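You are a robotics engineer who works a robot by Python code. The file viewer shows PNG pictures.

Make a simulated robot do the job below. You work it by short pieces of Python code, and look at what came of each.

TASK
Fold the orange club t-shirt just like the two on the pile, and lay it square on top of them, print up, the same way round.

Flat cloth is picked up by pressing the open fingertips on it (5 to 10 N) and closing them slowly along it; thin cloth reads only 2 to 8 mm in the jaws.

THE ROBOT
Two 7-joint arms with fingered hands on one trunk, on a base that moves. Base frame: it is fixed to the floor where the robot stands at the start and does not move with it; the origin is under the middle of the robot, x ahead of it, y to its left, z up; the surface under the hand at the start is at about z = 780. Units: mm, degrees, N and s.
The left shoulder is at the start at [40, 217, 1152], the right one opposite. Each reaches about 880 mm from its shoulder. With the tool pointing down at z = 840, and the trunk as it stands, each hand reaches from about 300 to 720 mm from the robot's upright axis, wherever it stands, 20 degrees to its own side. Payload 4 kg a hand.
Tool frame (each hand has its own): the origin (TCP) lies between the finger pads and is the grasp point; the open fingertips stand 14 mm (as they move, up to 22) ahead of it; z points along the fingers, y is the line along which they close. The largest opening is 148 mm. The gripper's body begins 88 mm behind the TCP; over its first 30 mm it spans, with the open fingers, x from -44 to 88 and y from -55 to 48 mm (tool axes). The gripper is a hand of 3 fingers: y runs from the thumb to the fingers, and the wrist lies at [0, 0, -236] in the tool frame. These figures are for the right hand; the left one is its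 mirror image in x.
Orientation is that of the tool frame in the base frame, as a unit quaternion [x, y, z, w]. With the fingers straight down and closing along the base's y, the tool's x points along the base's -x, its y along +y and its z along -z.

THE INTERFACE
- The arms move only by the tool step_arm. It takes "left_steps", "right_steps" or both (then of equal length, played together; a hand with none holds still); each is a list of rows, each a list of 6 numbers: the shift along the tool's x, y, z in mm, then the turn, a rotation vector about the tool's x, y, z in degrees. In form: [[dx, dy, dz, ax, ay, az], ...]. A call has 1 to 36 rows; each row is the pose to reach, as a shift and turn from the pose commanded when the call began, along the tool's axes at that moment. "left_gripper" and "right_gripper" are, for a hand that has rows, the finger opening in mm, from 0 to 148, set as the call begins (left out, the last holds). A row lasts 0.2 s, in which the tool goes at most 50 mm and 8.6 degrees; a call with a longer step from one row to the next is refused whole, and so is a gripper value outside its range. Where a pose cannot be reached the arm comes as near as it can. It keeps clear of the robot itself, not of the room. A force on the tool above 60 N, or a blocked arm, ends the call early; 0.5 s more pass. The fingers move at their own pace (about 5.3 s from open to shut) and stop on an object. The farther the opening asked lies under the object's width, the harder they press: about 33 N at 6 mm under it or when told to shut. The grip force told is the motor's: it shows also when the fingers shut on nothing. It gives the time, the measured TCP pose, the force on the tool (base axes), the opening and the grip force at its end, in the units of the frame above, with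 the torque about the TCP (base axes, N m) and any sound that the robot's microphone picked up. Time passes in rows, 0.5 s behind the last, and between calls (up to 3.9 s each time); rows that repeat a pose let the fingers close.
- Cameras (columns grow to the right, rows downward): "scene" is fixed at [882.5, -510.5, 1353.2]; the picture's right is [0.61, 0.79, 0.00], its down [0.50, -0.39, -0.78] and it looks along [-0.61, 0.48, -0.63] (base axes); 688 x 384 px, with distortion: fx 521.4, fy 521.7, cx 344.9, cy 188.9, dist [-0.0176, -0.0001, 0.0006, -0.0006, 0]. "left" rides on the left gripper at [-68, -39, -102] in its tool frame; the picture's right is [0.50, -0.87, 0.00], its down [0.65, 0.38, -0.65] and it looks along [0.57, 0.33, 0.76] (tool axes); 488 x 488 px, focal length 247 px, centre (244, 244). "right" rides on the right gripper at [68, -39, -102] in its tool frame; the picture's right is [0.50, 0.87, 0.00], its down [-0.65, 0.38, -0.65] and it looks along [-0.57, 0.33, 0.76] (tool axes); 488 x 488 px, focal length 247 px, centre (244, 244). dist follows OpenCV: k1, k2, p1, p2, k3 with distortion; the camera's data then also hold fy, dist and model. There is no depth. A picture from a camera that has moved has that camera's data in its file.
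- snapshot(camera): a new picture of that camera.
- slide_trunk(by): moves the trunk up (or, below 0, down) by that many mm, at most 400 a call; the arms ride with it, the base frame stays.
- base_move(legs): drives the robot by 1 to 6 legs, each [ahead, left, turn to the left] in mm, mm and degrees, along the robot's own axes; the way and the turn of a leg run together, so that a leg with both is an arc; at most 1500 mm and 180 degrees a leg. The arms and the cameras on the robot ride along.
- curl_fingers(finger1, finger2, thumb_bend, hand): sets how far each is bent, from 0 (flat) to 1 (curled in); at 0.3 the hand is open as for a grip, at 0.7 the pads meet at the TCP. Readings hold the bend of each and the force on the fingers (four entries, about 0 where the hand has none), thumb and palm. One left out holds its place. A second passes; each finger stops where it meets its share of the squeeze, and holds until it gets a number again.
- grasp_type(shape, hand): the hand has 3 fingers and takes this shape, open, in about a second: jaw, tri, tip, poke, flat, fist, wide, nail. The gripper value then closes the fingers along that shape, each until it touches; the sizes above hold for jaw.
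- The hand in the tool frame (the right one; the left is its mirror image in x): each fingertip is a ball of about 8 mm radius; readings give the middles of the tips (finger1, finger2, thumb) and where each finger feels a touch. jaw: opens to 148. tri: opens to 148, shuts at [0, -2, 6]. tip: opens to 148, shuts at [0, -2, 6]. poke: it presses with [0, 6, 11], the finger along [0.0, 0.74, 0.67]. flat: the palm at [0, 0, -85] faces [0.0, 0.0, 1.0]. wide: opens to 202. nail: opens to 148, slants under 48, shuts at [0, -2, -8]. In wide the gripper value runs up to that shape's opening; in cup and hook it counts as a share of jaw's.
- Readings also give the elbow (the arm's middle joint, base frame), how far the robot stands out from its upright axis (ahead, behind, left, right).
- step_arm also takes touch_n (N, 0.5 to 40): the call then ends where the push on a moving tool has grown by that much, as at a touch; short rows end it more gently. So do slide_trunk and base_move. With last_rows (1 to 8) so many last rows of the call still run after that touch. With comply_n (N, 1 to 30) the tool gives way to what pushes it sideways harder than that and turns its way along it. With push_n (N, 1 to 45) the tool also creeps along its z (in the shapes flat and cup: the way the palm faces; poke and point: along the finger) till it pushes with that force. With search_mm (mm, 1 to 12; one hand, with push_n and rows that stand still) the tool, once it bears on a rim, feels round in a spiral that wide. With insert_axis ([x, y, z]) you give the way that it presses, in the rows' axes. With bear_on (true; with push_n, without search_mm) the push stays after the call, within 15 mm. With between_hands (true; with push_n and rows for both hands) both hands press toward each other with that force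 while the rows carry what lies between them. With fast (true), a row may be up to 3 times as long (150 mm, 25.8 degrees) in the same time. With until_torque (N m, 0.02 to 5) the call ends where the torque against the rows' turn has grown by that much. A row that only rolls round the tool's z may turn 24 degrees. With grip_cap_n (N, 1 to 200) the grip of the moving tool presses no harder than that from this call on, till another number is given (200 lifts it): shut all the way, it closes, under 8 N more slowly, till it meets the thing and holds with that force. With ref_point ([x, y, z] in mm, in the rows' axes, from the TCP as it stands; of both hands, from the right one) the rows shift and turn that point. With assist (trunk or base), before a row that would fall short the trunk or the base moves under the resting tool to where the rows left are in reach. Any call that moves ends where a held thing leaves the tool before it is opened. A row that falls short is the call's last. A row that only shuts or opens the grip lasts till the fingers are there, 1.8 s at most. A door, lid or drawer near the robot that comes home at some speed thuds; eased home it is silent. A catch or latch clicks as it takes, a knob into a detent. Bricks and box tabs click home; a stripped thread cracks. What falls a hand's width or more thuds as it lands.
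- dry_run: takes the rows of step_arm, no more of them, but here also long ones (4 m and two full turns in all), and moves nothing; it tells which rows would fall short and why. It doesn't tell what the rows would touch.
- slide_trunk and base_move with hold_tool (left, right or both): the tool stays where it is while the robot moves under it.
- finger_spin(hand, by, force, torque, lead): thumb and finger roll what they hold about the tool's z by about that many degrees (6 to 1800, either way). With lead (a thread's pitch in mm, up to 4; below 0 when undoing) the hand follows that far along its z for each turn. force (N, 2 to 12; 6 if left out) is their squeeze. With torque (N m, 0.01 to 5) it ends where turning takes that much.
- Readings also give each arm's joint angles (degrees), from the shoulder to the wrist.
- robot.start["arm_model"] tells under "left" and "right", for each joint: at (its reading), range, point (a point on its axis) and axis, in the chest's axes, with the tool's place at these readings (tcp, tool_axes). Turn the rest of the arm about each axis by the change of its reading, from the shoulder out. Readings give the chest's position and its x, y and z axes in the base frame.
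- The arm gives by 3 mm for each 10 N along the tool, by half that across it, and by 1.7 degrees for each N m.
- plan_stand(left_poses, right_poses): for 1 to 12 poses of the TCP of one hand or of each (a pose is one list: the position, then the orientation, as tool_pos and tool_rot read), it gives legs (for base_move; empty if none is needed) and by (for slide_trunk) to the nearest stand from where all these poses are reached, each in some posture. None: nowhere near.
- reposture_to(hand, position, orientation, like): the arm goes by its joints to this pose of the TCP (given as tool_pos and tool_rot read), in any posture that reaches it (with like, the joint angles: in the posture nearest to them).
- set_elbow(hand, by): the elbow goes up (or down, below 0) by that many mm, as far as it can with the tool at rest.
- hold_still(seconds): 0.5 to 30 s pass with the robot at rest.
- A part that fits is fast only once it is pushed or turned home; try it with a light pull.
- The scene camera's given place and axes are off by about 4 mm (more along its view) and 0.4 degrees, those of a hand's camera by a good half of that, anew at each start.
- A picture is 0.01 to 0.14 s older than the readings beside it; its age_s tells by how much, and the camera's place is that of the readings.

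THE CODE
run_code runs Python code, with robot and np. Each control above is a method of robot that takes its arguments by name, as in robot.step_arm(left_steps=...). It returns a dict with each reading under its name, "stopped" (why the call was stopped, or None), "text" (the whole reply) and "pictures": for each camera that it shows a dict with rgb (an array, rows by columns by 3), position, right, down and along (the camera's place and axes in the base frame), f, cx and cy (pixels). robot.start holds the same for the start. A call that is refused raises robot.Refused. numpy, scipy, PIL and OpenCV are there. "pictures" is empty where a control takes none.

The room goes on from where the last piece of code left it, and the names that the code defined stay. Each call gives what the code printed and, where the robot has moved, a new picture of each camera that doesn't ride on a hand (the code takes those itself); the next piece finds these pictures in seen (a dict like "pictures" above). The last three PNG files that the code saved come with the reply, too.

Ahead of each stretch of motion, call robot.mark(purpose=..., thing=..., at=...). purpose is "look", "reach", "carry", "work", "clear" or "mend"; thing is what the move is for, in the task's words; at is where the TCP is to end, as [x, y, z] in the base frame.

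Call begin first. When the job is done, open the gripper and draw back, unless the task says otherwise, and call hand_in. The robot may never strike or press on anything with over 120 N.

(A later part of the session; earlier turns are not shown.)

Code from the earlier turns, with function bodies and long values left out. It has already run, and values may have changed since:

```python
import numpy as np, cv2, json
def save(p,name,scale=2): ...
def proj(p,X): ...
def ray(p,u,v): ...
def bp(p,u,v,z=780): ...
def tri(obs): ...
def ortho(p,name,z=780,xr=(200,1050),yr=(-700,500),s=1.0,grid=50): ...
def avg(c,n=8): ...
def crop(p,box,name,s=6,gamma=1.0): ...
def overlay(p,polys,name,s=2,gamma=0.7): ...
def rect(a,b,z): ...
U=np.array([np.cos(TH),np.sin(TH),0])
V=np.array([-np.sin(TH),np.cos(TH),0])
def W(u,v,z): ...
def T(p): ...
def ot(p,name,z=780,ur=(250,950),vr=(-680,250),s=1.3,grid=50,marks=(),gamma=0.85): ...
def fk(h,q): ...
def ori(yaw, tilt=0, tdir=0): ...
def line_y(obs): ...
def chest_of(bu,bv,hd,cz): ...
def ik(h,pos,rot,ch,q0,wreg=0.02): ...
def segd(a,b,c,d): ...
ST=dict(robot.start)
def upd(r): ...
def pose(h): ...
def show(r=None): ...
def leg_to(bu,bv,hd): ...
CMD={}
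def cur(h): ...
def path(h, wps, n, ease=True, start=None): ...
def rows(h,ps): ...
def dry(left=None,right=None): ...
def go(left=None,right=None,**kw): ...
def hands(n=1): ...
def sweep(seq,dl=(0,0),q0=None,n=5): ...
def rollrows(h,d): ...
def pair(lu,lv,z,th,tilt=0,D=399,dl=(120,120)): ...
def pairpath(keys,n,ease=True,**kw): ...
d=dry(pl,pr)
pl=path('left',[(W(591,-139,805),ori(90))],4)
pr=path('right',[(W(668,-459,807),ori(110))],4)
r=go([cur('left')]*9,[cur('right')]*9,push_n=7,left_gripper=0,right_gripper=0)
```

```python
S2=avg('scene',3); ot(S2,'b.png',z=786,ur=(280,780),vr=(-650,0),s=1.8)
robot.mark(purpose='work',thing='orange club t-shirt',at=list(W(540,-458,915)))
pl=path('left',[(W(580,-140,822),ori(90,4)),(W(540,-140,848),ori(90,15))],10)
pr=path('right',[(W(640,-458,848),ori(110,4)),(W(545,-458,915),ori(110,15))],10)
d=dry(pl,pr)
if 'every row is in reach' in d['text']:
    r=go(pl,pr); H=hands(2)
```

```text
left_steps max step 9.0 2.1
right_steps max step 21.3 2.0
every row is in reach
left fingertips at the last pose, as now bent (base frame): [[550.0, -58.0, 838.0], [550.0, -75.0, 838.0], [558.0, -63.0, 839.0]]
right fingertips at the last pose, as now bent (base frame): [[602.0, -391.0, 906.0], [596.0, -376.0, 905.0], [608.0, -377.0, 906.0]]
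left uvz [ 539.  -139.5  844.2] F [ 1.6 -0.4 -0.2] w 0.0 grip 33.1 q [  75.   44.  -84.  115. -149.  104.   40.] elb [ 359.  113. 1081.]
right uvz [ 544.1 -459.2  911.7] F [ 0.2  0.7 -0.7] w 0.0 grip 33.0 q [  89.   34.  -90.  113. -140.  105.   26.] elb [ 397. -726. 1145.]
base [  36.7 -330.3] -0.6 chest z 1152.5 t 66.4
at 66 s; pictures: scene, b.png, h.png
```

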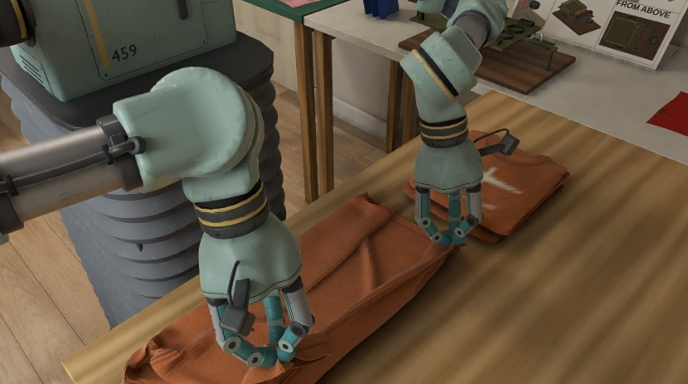

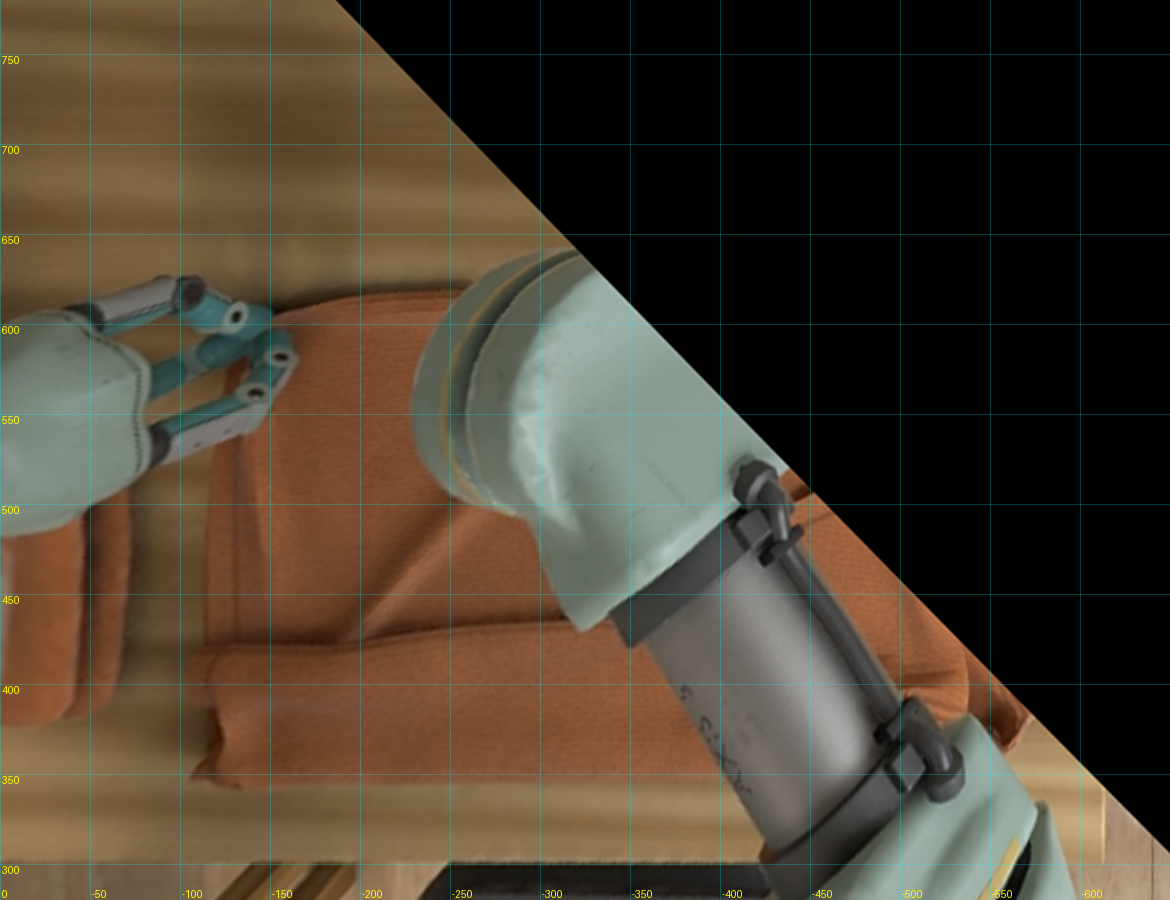

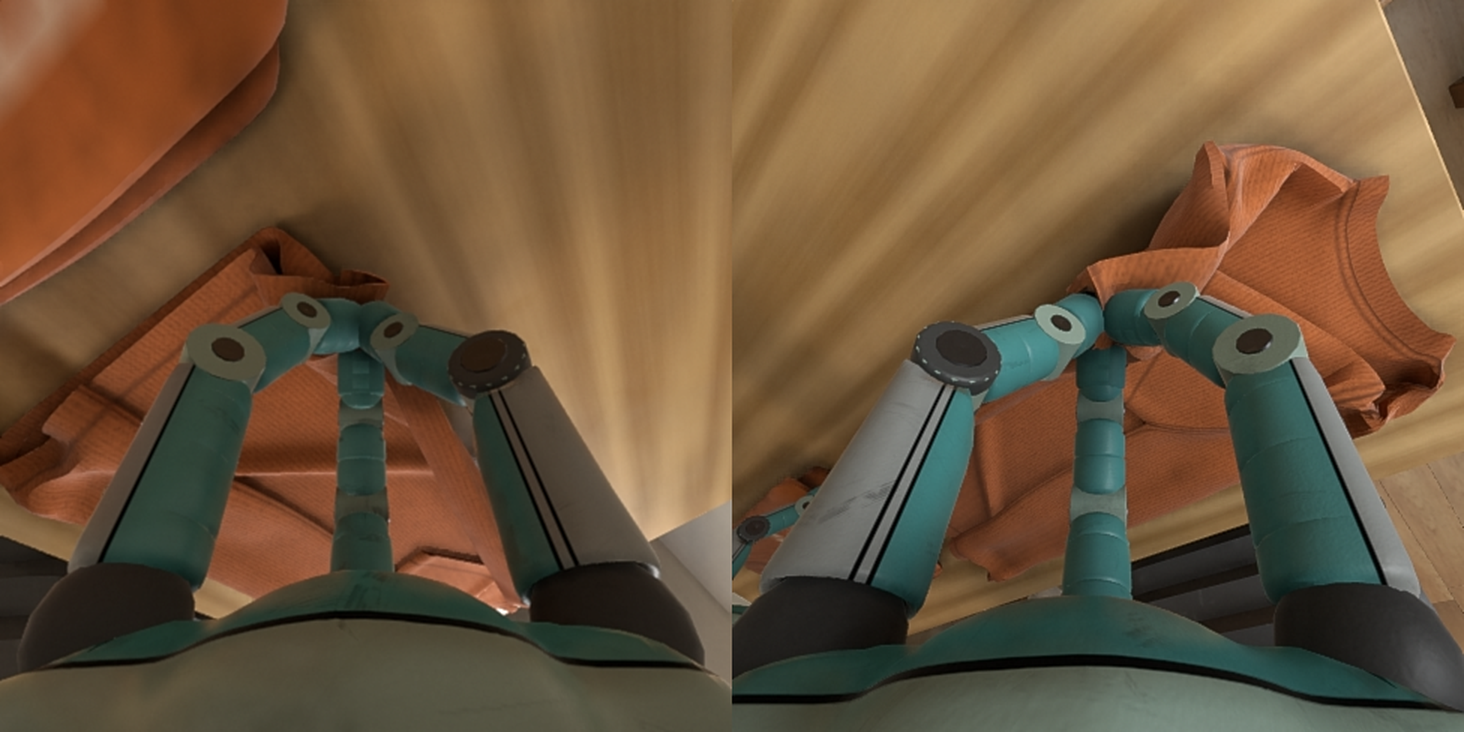

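```python
for bu in (-70,-100):
  print(bu)
  seq=[((37,-330,0,1152),(540,-140,846,90,15),(545,-458,913,110,15)),
     ((bu,-330,0,1152),(540,-140,846,90,15),(545,-458,913,110,15)),
     ((bu,-330,0,1152),(500,-140,830,90,35),(440,-458,860,110,35)),
     ((bu,-330,0,1152),(470,-140,808,90,45),(392,-458,812,110,45))]
  sweep(seq)
```

```text
-70
  L [  75.   42.  -84.  113. -148.  103.   39.] 0.0 [317. 440. -73.] R [  88.   34.  -90.  112. -139.  104.   25.] 0.0 [ 355. -394.   -8.]
  L [  77.   33.  -83.   85. -142.   96.   24.] 0.0 [351. 390. -69.] R [  88.   26.  -90.   84. -134.   98.    9.] 0.0 [ 377. -348.   -8.]
  L [  80.   41. -102.  112. -163.   81.   61.] 0.0 [325. 436. -54.] R [  96.   31. -119.  125. -163.   86.   63.] 0.0 [ 361. -382.   21.]
  L [ 105.   25. -144.  115. -163.   62.  105.] 47.1 [369. 354.  67.] R [ 108.    6. -146.  127. -163.   78.  102.] 57.9 [ 389. -236.   94.]
-100
  L [  75.   42.  -84.  113. -148.  103.   39.] 0.0 [317. 440. -73.] R [  88.   34.  -90.  112. -139.  104.   25.] 0.0 [ 355. -394.   -8.]
  L [  77.   29.  -82.   76. -140.   94.   19.] 0.0 [362. 369. -68.] R [  88.   23.  -89.   74. -132.   96.    3.] 0.0 [ 384. -328.   -8.]
  L [  73.   40.  -91.  105. -163.   83.   50.] 0.0 [323. 428. -85.] R [  88.   33. -108.  118. -163.   89.   50.] 0.0 [ 356. -392.  -16.]
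  L [ 103.   26. -142.  110. -163.   60.  103.] 36.4 [369. 359.  54.] R [ 108.    9. -146.  122. -163.   74.   98.] 49.9 [ 389. -255.   88.]
at 66 s; pictures: none, as the robot has not moved
```

```python
for bu,cz,tl in ((-100,1152,33),(-100,1152,38),(-100,1060,45),(-130,1152,40)):
  print(bu,cz,tl)
  seq=[((bu,-330,0,cz),(540,-140,846,90,15),(545,-458,913,110,15)),
     ((bu,-330,0,cz),(470,-140,808,90,tl),(392,-458,812,110,tl))]
  sweep(seq,n=8)
```

```text
-100 1152 33
  L [  77.   29.  -82.   76. -141.   95.   19.] 0.0 [362. 369. -69.] R [  88.   23.  -89.   74. -133.   97.    3.] 0.0 [ 384. -328.  -10.]
  L [  75.   41.  -98.  109. -163.   82.   57.] 0.0 [322. 433. -77.] R [ 105.   17. -144.  123. -163.   68.   93.] 1.4 [ 383. -307.   72.]
-100 1152 38
  L [  77.   29.  -82.   76. -141.   95.   19.] 0.0 [362. 369. -69.] R [  88.   23.  -89.   74. -133.   97.    3.] 0.0 [ 384. -328.  -10.]
  L [ 100.   29. -138.  111. -163.   60.   98.] 4.3 [362. 379.  38.] R [ 107.   13. -146.  123. -163.   69.   97.] 22.0 [ 386. -281.   84.]
-100 1060 45
  L [  87.   30.  -82.   78. -138.  104.   15.] 0.0 [367. 373. -14.] R [  97.   22.  -88.   72. -129.  105.   -3.] 0.0 [ 382. -323.   48.]
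  L [ 113.   31. -139.  120. -163.   66.   98.] 8.5 [343. 388. 105.] R [ 120.   12. -146.  133. -163.   73.  101.] 20.3 [ 358. -274.  164.]
-130 1152 40
  L [  78.   25.  -81.   65. -139.   93.   13.] 0.0 [373. 343. -68.] R [  88.   18.  -88.   63. -132.   95.   -3.] 0.0 [ 391. -302.  -11.]
  L [  99.   28. -137.  105. -163.   58.   97.] 2.5 [366. 373.  31.] R [ 106.   13. -146.  118. -163.   66.   96.] 20.8 [ 387. -283.   80.]
at 66 s; pictures: none, as the robot has not moved
```

```python
lg=leg_to(-100,-330,0); print(lg)
r=upd(robot.base_move(legs=[lg],hold_tool='both')); CMD.clear(); show(r)
pl=path('left',[(W(510,-140,838),ori(90,22)),(W(484,-140,814),ori(90,29))],10)
pr=path('right',[(W(470,-458,885),ori(110,22)),(W(408,-458,822),ori(110,27))],10)
d=dry(pl,pr)
```

```text
[-136.6539119036808, -0.4432022508684839, 0.5999999999999992]
left uvz [ 543.7 -142.2  844.1] F [ 0.2 -0.3 -0.3] w 0.0 grip 33.0 q [  78.   30.  -82.   79. -140.   94.   21.] elb [ 270.   45. 1086.]
right uvz [ 547.7 -462.3  911.4] F [-1.3 -0.   0.6] w 0.0 grip 33.3 q [  89.   24.  -90.   78. -132.   96.    5.] elb [ 292. -667. 1147.]
base [ -92.  -331.4] -0.2 chest z 1152.5 t 74.1
left_steps max step 8.2 1.8
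right_steps max step 20.3 1.7
every row is in reach
left fingertips at the last pose, as now bent (base frame): [[497.0, -66.0, 808.0], [496.0, -82.0, 806.0], [504.0, -71.0, 810.0]]
right fingertips at the last pose, as now bent (base frame): [[469.0, -408.0, 817.0], [462.0, -393.0, 814.0], [474.0, -395.0, 818.0]]
at 74 s; pictures: scene
```

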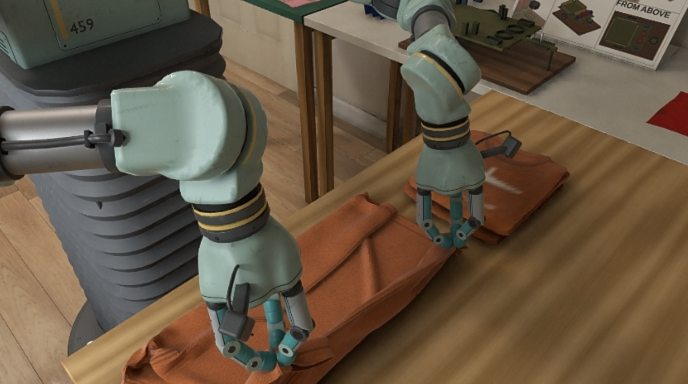

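```python
robot.mark(purpose='work',thing='orange club t-shirt',at=list(pr[-1][0]))
r=go(pl,pr); H=hands(2)
S2=avg('scene',3); ot(S2,'b.png',z=788,ur=(280,680),vr=(-650,0),s=1.8); ot(H['right'],'a.png',z=788,ur=(280,680),vr=(-650,0),s=1.8)
```

```text
left uvz [ 484.  -140.1  814. ] F [ 1.8 -1.6  0.3] w 0.0 grip 33.2 q [  69.   40.  -84.  106. -162.   90.   43.] elb [ 225.  100. 1048.]
right uvz [ 408.  -457.7  822.8] F [0.3 0.9 0.2] w 0.0 grip 32.8 q [  78.   35.  -98.  120. -164.   98.   41.] elb [ 255. -730. 1082.]
base [ -92.  -331.4] -0.2 chest z 1152.5 t 76.7
at 77 s; pictures: scene, h.png, b.png, a.png
```

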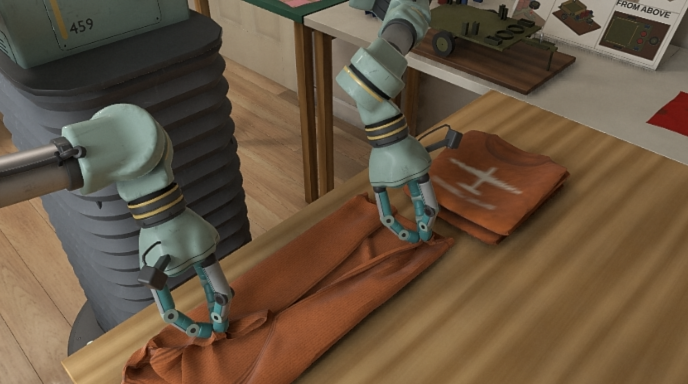

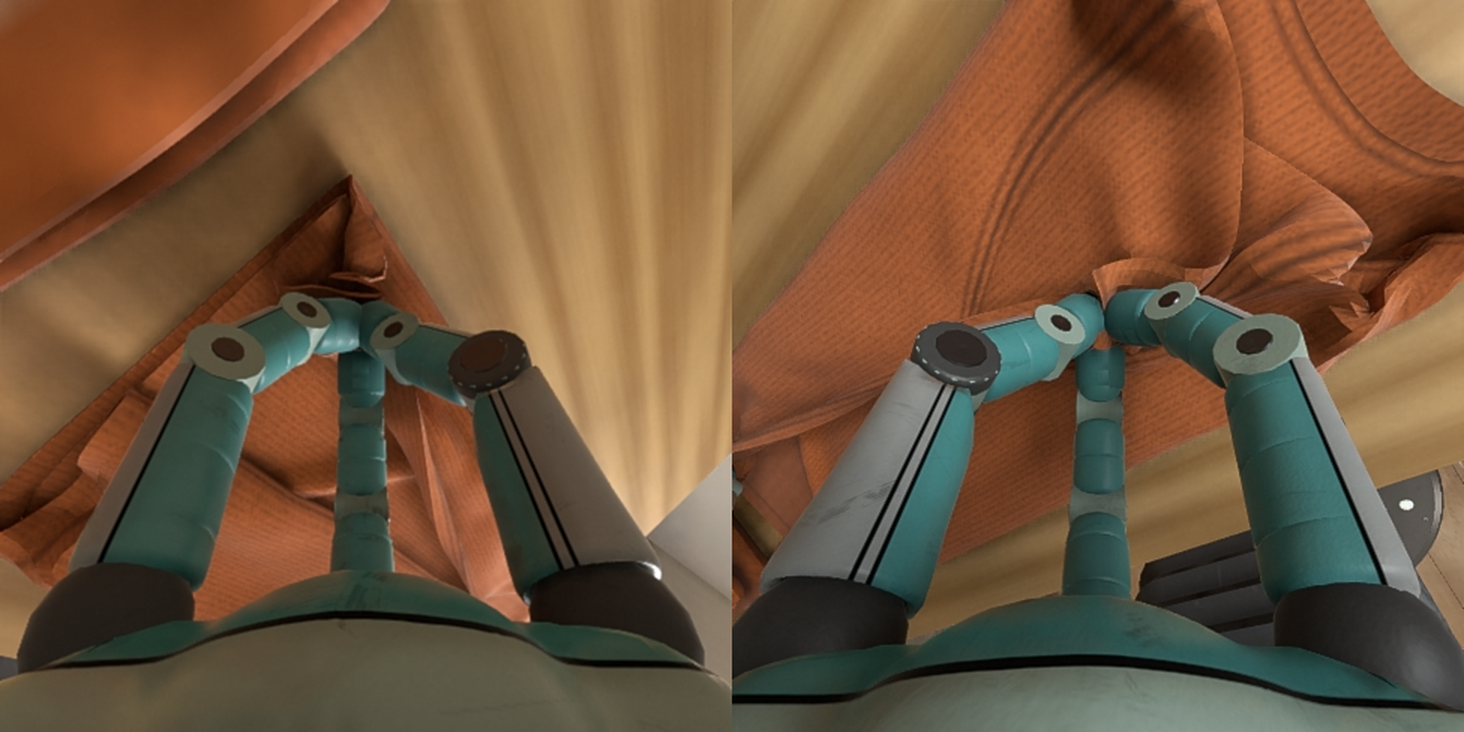

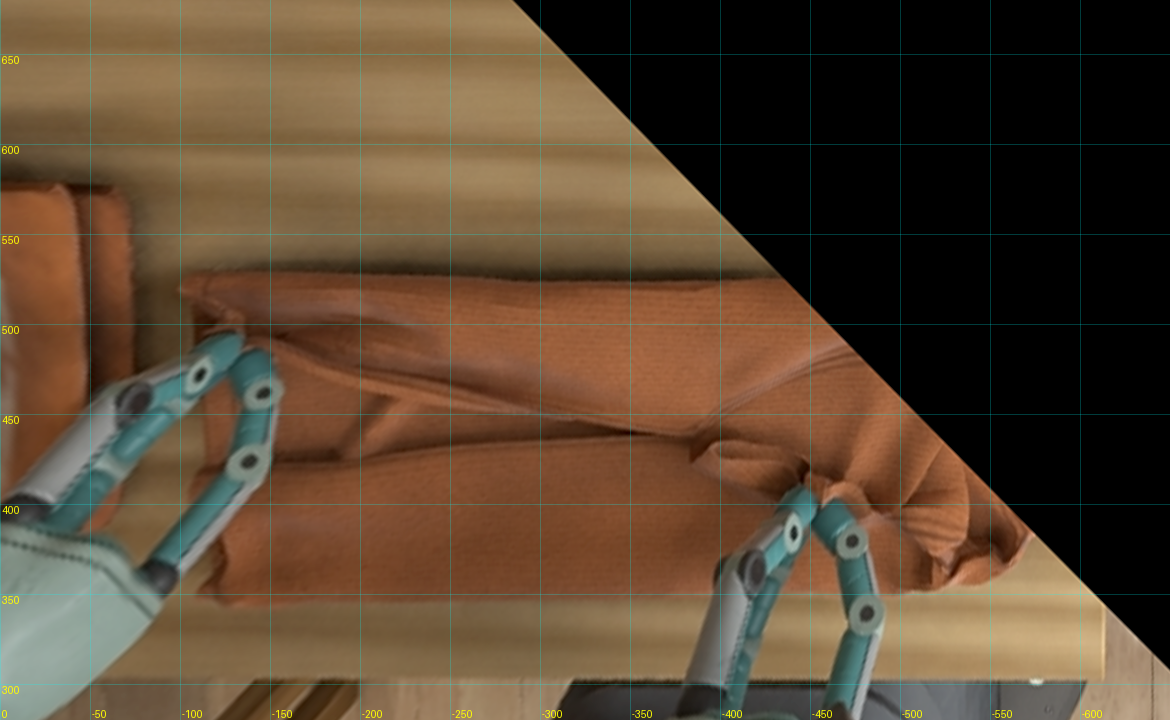

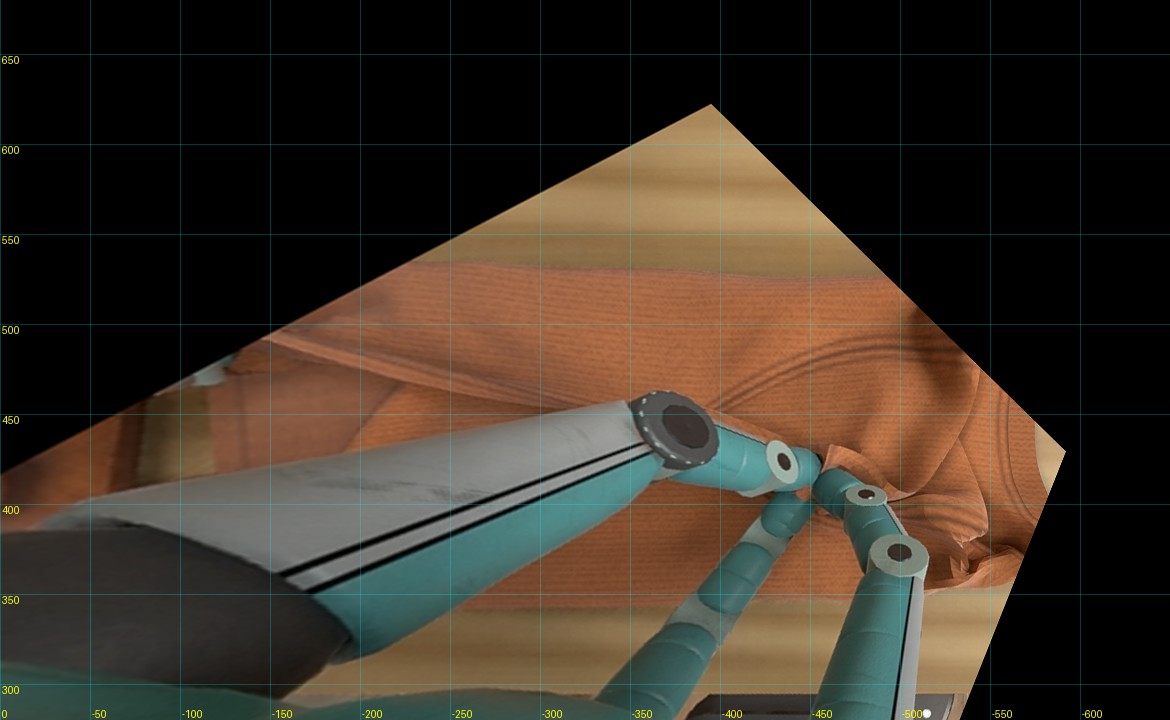

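```python
robot.mark(purpose='work',thing='orange club t-shirt',at=list(W(424,-458,816)))
pl=path('left',[(W(495,-138,807),ori(90,31))],4)
pr=path('right',[(W(424,-459,816),ori(110,28))],4)
r=go(pl,pr)
S2=avg('scene',3); ot(S2,'a.png',z=788,ur=(280,680),vr=(-650,0),s=1.8)
robot.mark(purpose='clear',thing='orange club t-shirt',at=list(W(424,-458,816)))
r=go([cur('left')]*5,[cur('right')]*5,left_gripper=30,right_gripper=30); H=hands(2)
S2=avg('scene',3); ot(S2,'b.png',z=788,ur=(280,680),vr=(-650,0),s=1.8)
```

```text
left uvz [ 494.7 -138.3  807.3] F [ 0.5 -1.4  0.6] w 0.0 grip 33.0 q [  67.   40.  -84.  105. -163.   88.   44.] elb [ 224.   98. 1041.]
right uvz [ 423.7 -459.2  815.8] F [-0.4  0.9  0.1] w 0.0 grip 32.4 q [  77.   34.  -98.  117. -164.   96.   40.] elb [ 254. -729. 1076.]
base [ -92.  -331.4] -0.2 chest z 1152.5 t 78.5
left uvz [ 494.8 -138.   807.2] F [ 0.9 -0.8  0.4] w 31.3 grip 0.1 q [  67.   40.  -84.  105. -163.   88.   44.] elb [ 224.   98. 1041.]
right uvz [ 424.4 -458.9  816.2] F [-0.5  1.   0. ] w 32.9 grip 0.0 q [  77.   34.  -98.  117. -164.   96.   40.] elb [ 254. -729. 1077.]
base [ -92.  -331.4] -0.2 chest z 1152.5 t 80.3
at 80 s; pictures: scene, a.png, h.png, b.png
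```

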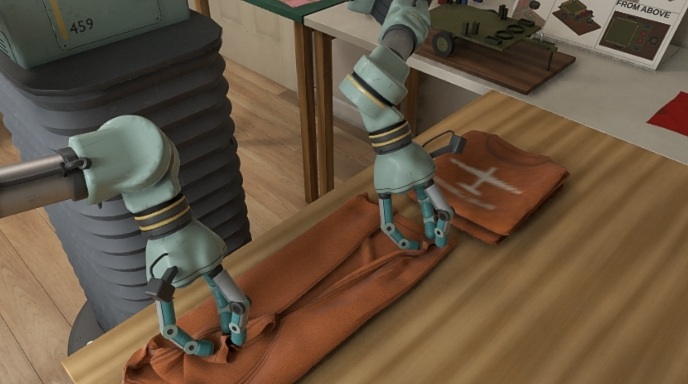

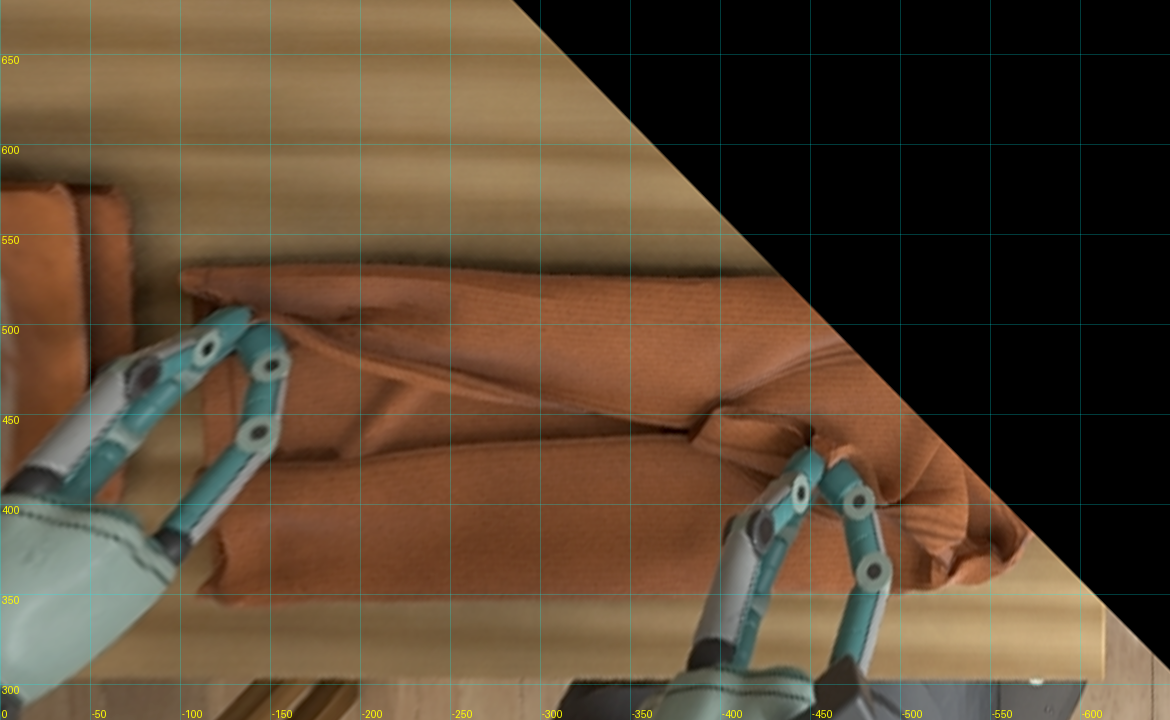

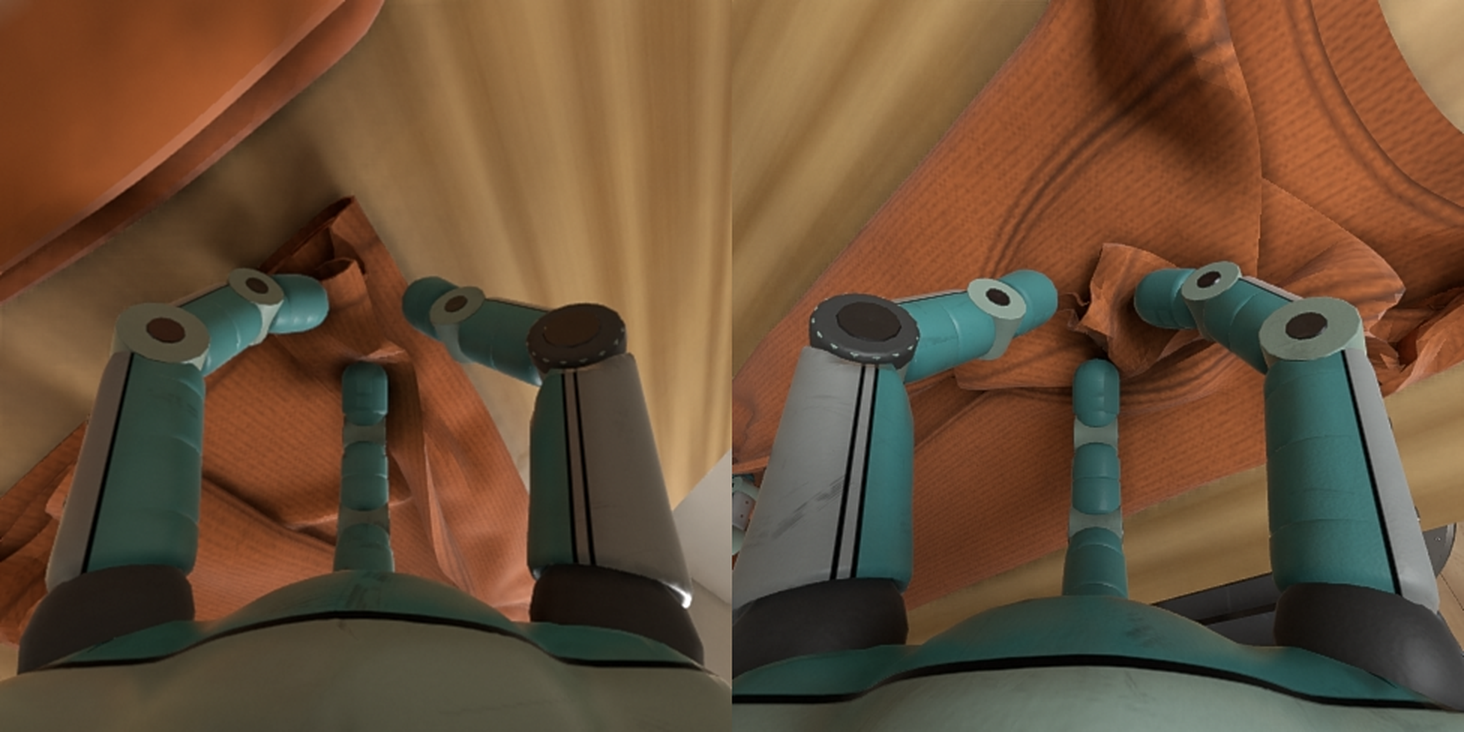

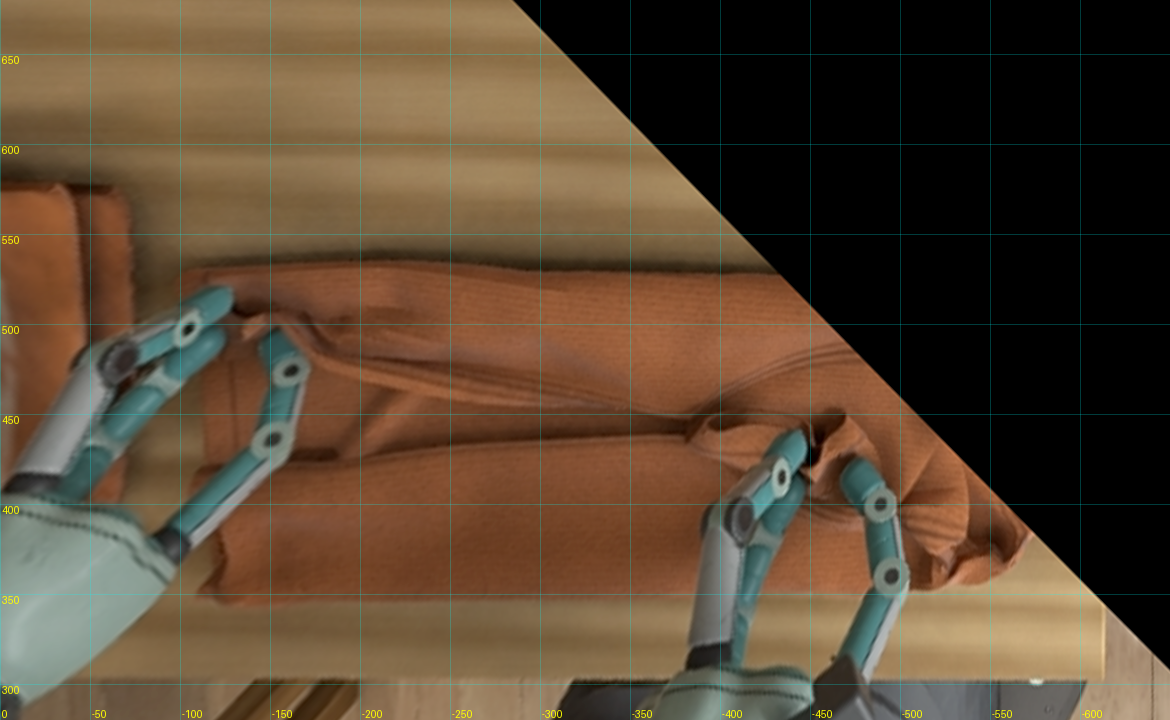

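```python
robot.mark(purpose='work',thing='orange club t-shirt',at=list(W(358,-462,820)))
pl=path('left',[(W(470,-136,811),ori(90,16)),(W(432,-134,812),ori(90,2))],10)
pr=path('right',[(W(398,-461,819),ori(110,14)),(W(356,-464,820),ori(110,0))],10)
r=go(pl,pr)
robot.mark(purpose='clear',thing='orange club t-shirt',at=list(W(380,-440,940)))
pl=path('left',[(W(425,-134,850),ori(90,0)),(W(410,-134,930),ori(90,0))],6)
pr=path('right',[(W(352,-464,860),ori(110,0)),(W(390,-450,950),ori(100,0))],6)
r=go(pl,pr,left_gripper=44,right_gripper=44); H=hands(4)
S2=avg('scene',3); ot(S2,'b.png',z=788,ur=(280,680),vr=(-650,0),s=1.8); ot(H['right'],'a.png',z=790,ur=(280,680),vr=(-650,0),s=1.8)
```

```text
left uvz [ 431.7 -134.5  811.7] F [ 1.   0.2 -0.4] w 31.3 grip 0.0 q [  75.   37.  -85.   95. -136.  103.   26.] elb [ 246.   83. 1074.]
right uvz [ 356.4 -463.4  820.7] F [0.5 0.1 0.2] w 32.9 grip 0.1 q [  79.   34.  -93.  110. -134.  102.   25.] elb [ 260. -727. 1092.]
base [ -92.  -331.4] -0.2 chest z 1152.5 t 82.8
left uvz [ 410.2 -133.7  930.2] F [ 0.4  0.  -0.4] w 44.5 grip 0.1 q [  88.   40.  -85.  101. -129.  116.   23.] elb [ 248.   96. 1148.]
right uvz [ 390.1 -449.5  950.6] F [-0.1  0.1  0. ] w 44.9 grip 0.1 q [  93.   30.  -88.  103. -124.  114.   26.] elb [ 276. -707. 1174.]
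base [ -92.  -331.4] -0.3 chest z 1152.5 t 84.6
at 85 s; pictures: scene, h.png, b.png, a.png
```

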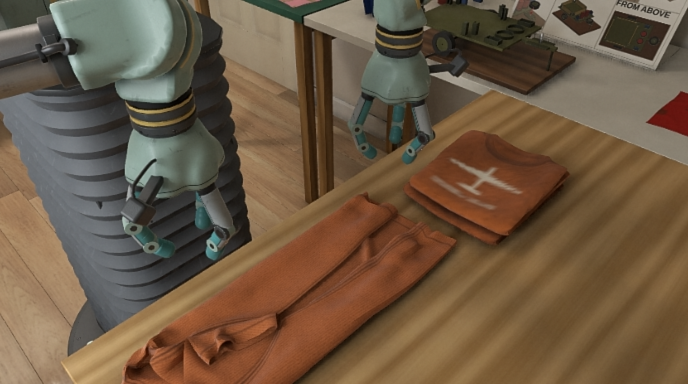

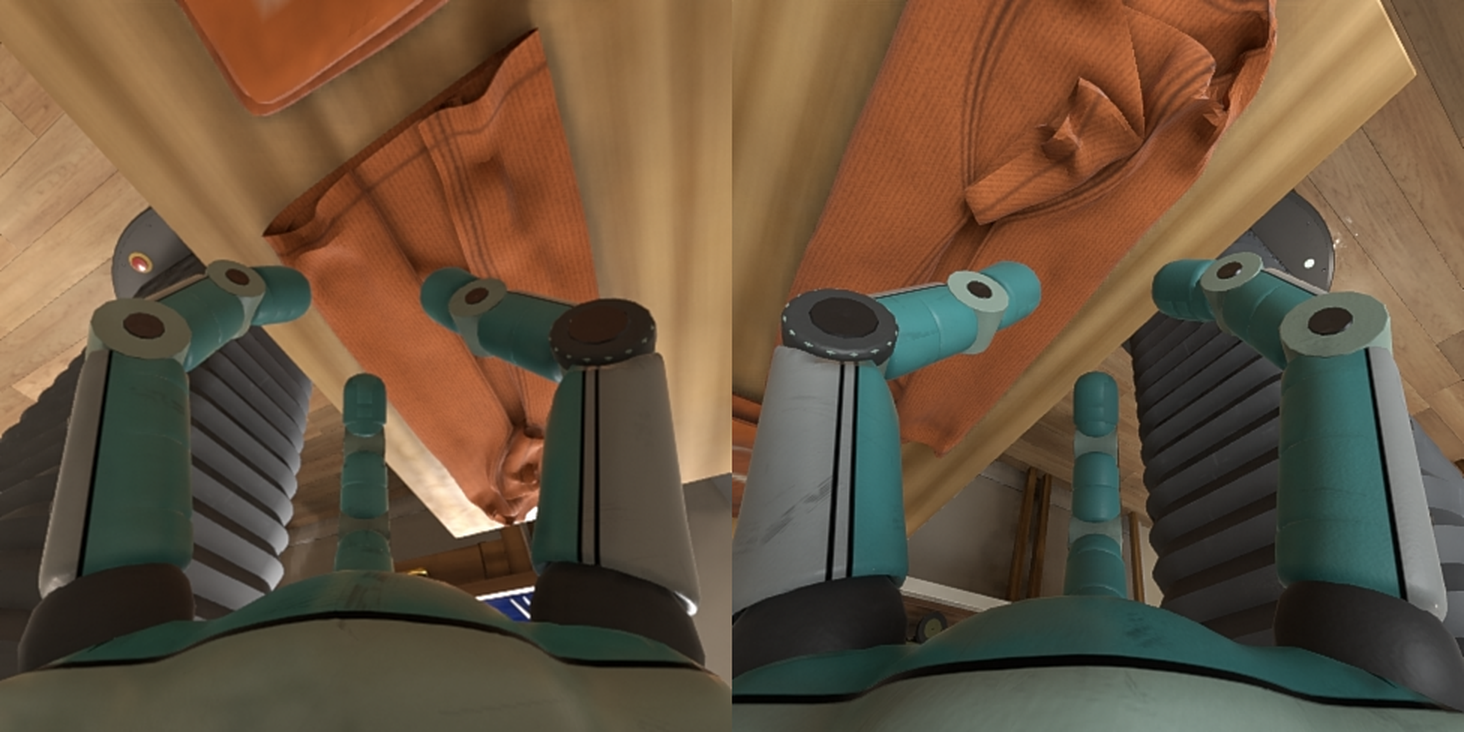

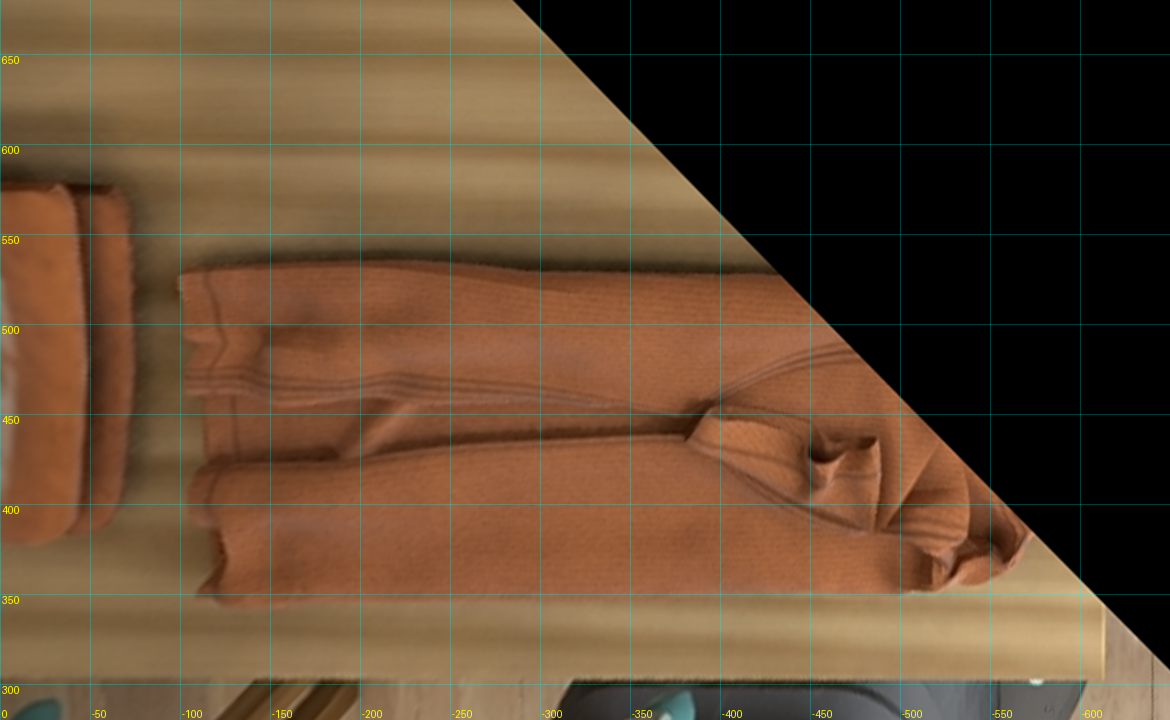

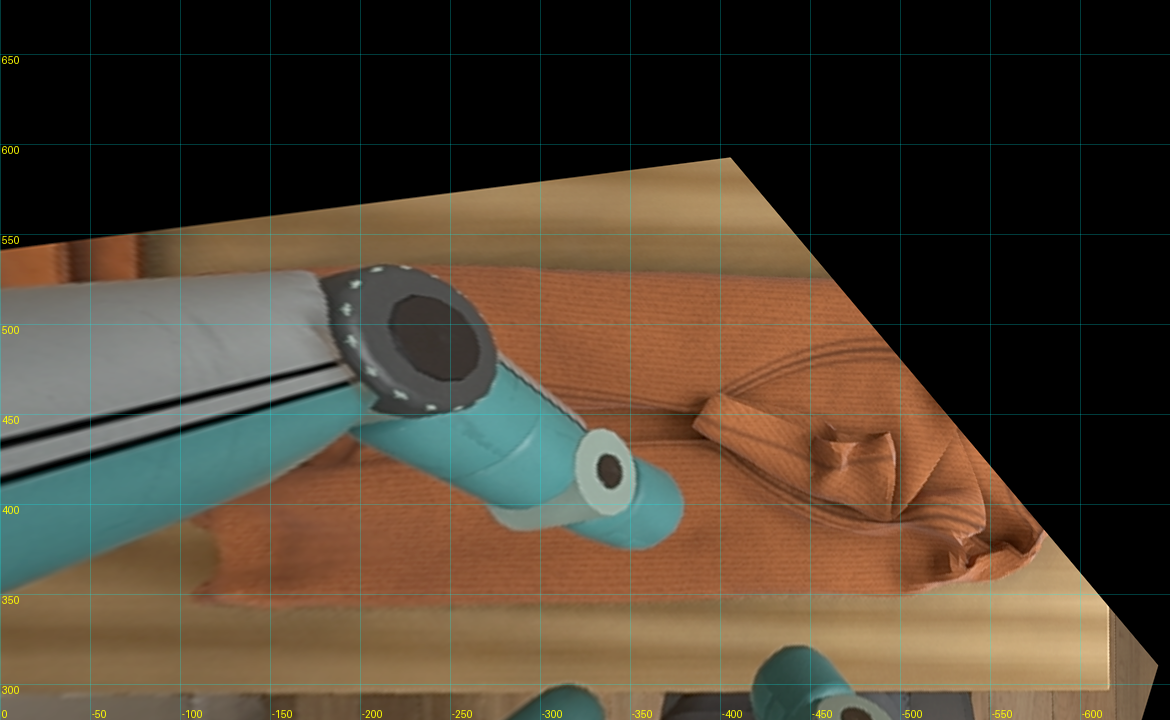

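```python
S2=avg('scene',8); H={c:avg(c,8) for c in('left','right')}
crop(S2,(115,295,300,384),'a.png',7,0.7)
crop(H['right'],(130,0,380,170),'b.png',5,0.7)
crop(H['left'],(300,260,380,360),'c.png',9,0.7)
```

```text
at 85 s; pictures: a.png, b.png, c.png
```

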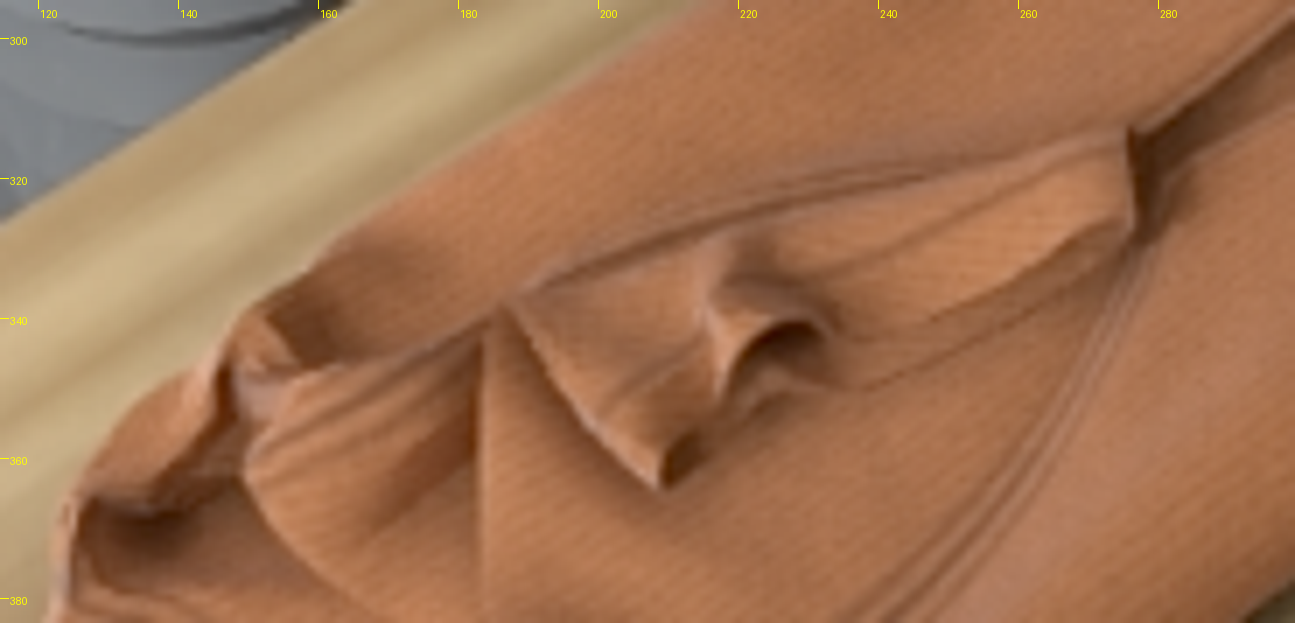

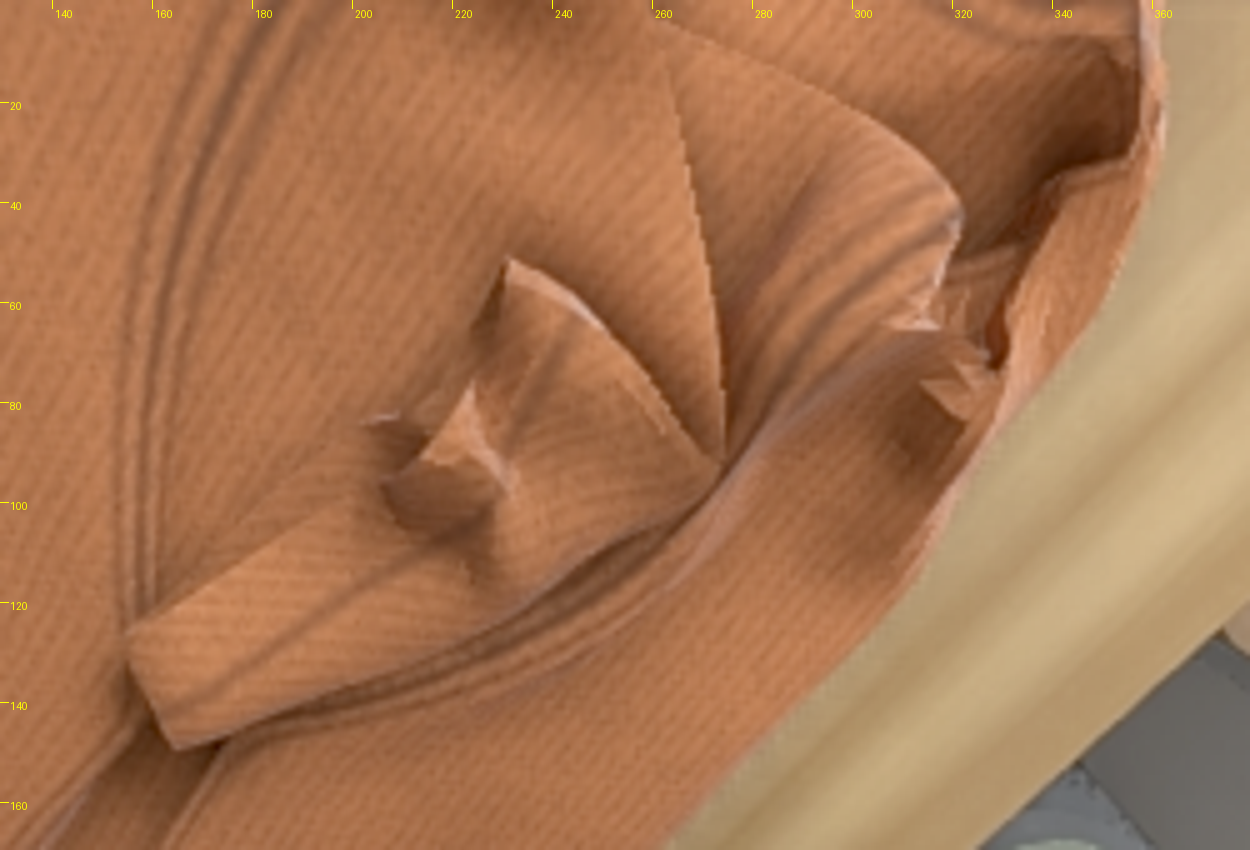

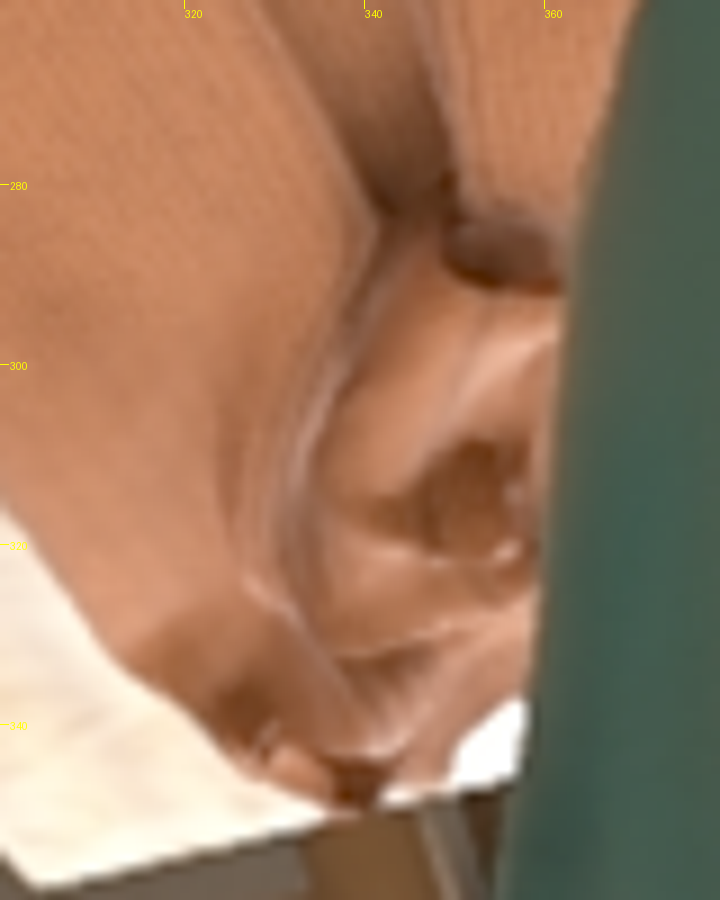

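```python
def fixS(p):
    q=dict(p); q['position']=np.array(p['position'])-10*U+1*V; return q
Sf=fixS(S2); Rr=H['right']
for nm,a,b in [('cuff corner',(208.8,364.2),(231.9,51.1)),('tuft',(217.4,351.4),(223.9,76.5)),('fold top',(185.9,338.5),(273.9,92.5)),('low corner',(276.2,327),(155,127)),('fold low',(276,312.6),(165,149)),('sleeveA hump',(149.5,361),(321,42)),('bunch',(150,340),(322,82))]:
    X,e=tri([(Sf,*a),(Rr,*b)]); print(nm,T(X),e)
```

```text
cuff corner [ 440.1 -493.9  810.5] [array([-1.6,  0.8]), array([-2.2,  1.9])]
tuft [ 434.9 -477.3  813. ] [array([-1.4,  0.8]), array([-1.7,  1.7])]
fold top [ 397.8 -495.7  820.8] [array([-1.6,  0.6]), array([-2.2,  1.5])]
low corner [ 459.2 -406.5  813.7] [array([-1. ,  1.3]), array([-1.1,  1.9])]
fold low [ 442.6 -393.6  813.7] [array([-1.4,  1.9]), array([-1.5,  2.6])]
sleeveA hump [ 393.9 -541.1  820.6] [array([-1.1,  0.1]), array([-1.8,  0.8])]
bunch [ 375.2 -526.6  827.9] [array([-0.1,  0. ]), array([-0.2,  0.1])]
at 85 s; pictures: none, as the robot has not moved
```

```python
def thumb_at(h,u,v,z,rot,i=2):
    return (W(u,v,z)-rot.apply(ST[h+'_fingertips'][i]),rot)
ro=ori(66,22,156)
p1=path('right',[thumb_at('right',468,-497,860,ro),thumb_at('right',464,-495,807,ro)],8)
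p2=path('right',[thumb_at('right',437,-483,806,ro),thumb_at('right',400,-467,809,ro),thumb_at('right',358,-448,811,ro)],11,start=p1[-1])
p3=path('right',[thumb_at('right',352,-450,850,ro),thumb_at('right',400,-520,905,ori(90,10,200))],7,start=p2[-1])
d=dry(right=p1+p2+p3)
robot.mark(purpose='mend',thing='orange club t-shirt',at=list(p2[-1][0]))
if 'every row is in reach' in d['text']:
    r=go(right=p1+p2+p3,touch_n=4) if False else go(right=p1+p2+p3)
    Hp=H; H=hands(4); S2=fixS(avg('scene',3)); ot(S2,'b.png',z=795,ur=(280,680),vr=(-650,0),s=1.8)
```

```text
right_steps max step 26.8 8.1
every row is in reach
right fingertips at the last pose, as now bent (base frame): [[428.0, -492.0, 913.0], [420.0, -440.0, 910.0], [467.0, -460.0, 906.0]]
left uvz [ 410.3 -134.2  930.2] F [ 0.6 -0.1 -0.6] w 44.5 grip 0.1 q [  88.   40.  -85.  101. -129.  116.   23.] elb [ 248.   96. 1147.]
right uvz [ 371.5 -519.8  915.6] F [-0.5  0.4  0.6] w 44.9 grip 0.1 q [  92.   37.  -93.  101. -121.  116.   25.] elb [ 255. -743. 1160.]
base [ -92.  -331.4] -0.2 chest z 1151.7 t 90.3
at 90 s; pictures: scene, h.png, b.png
```

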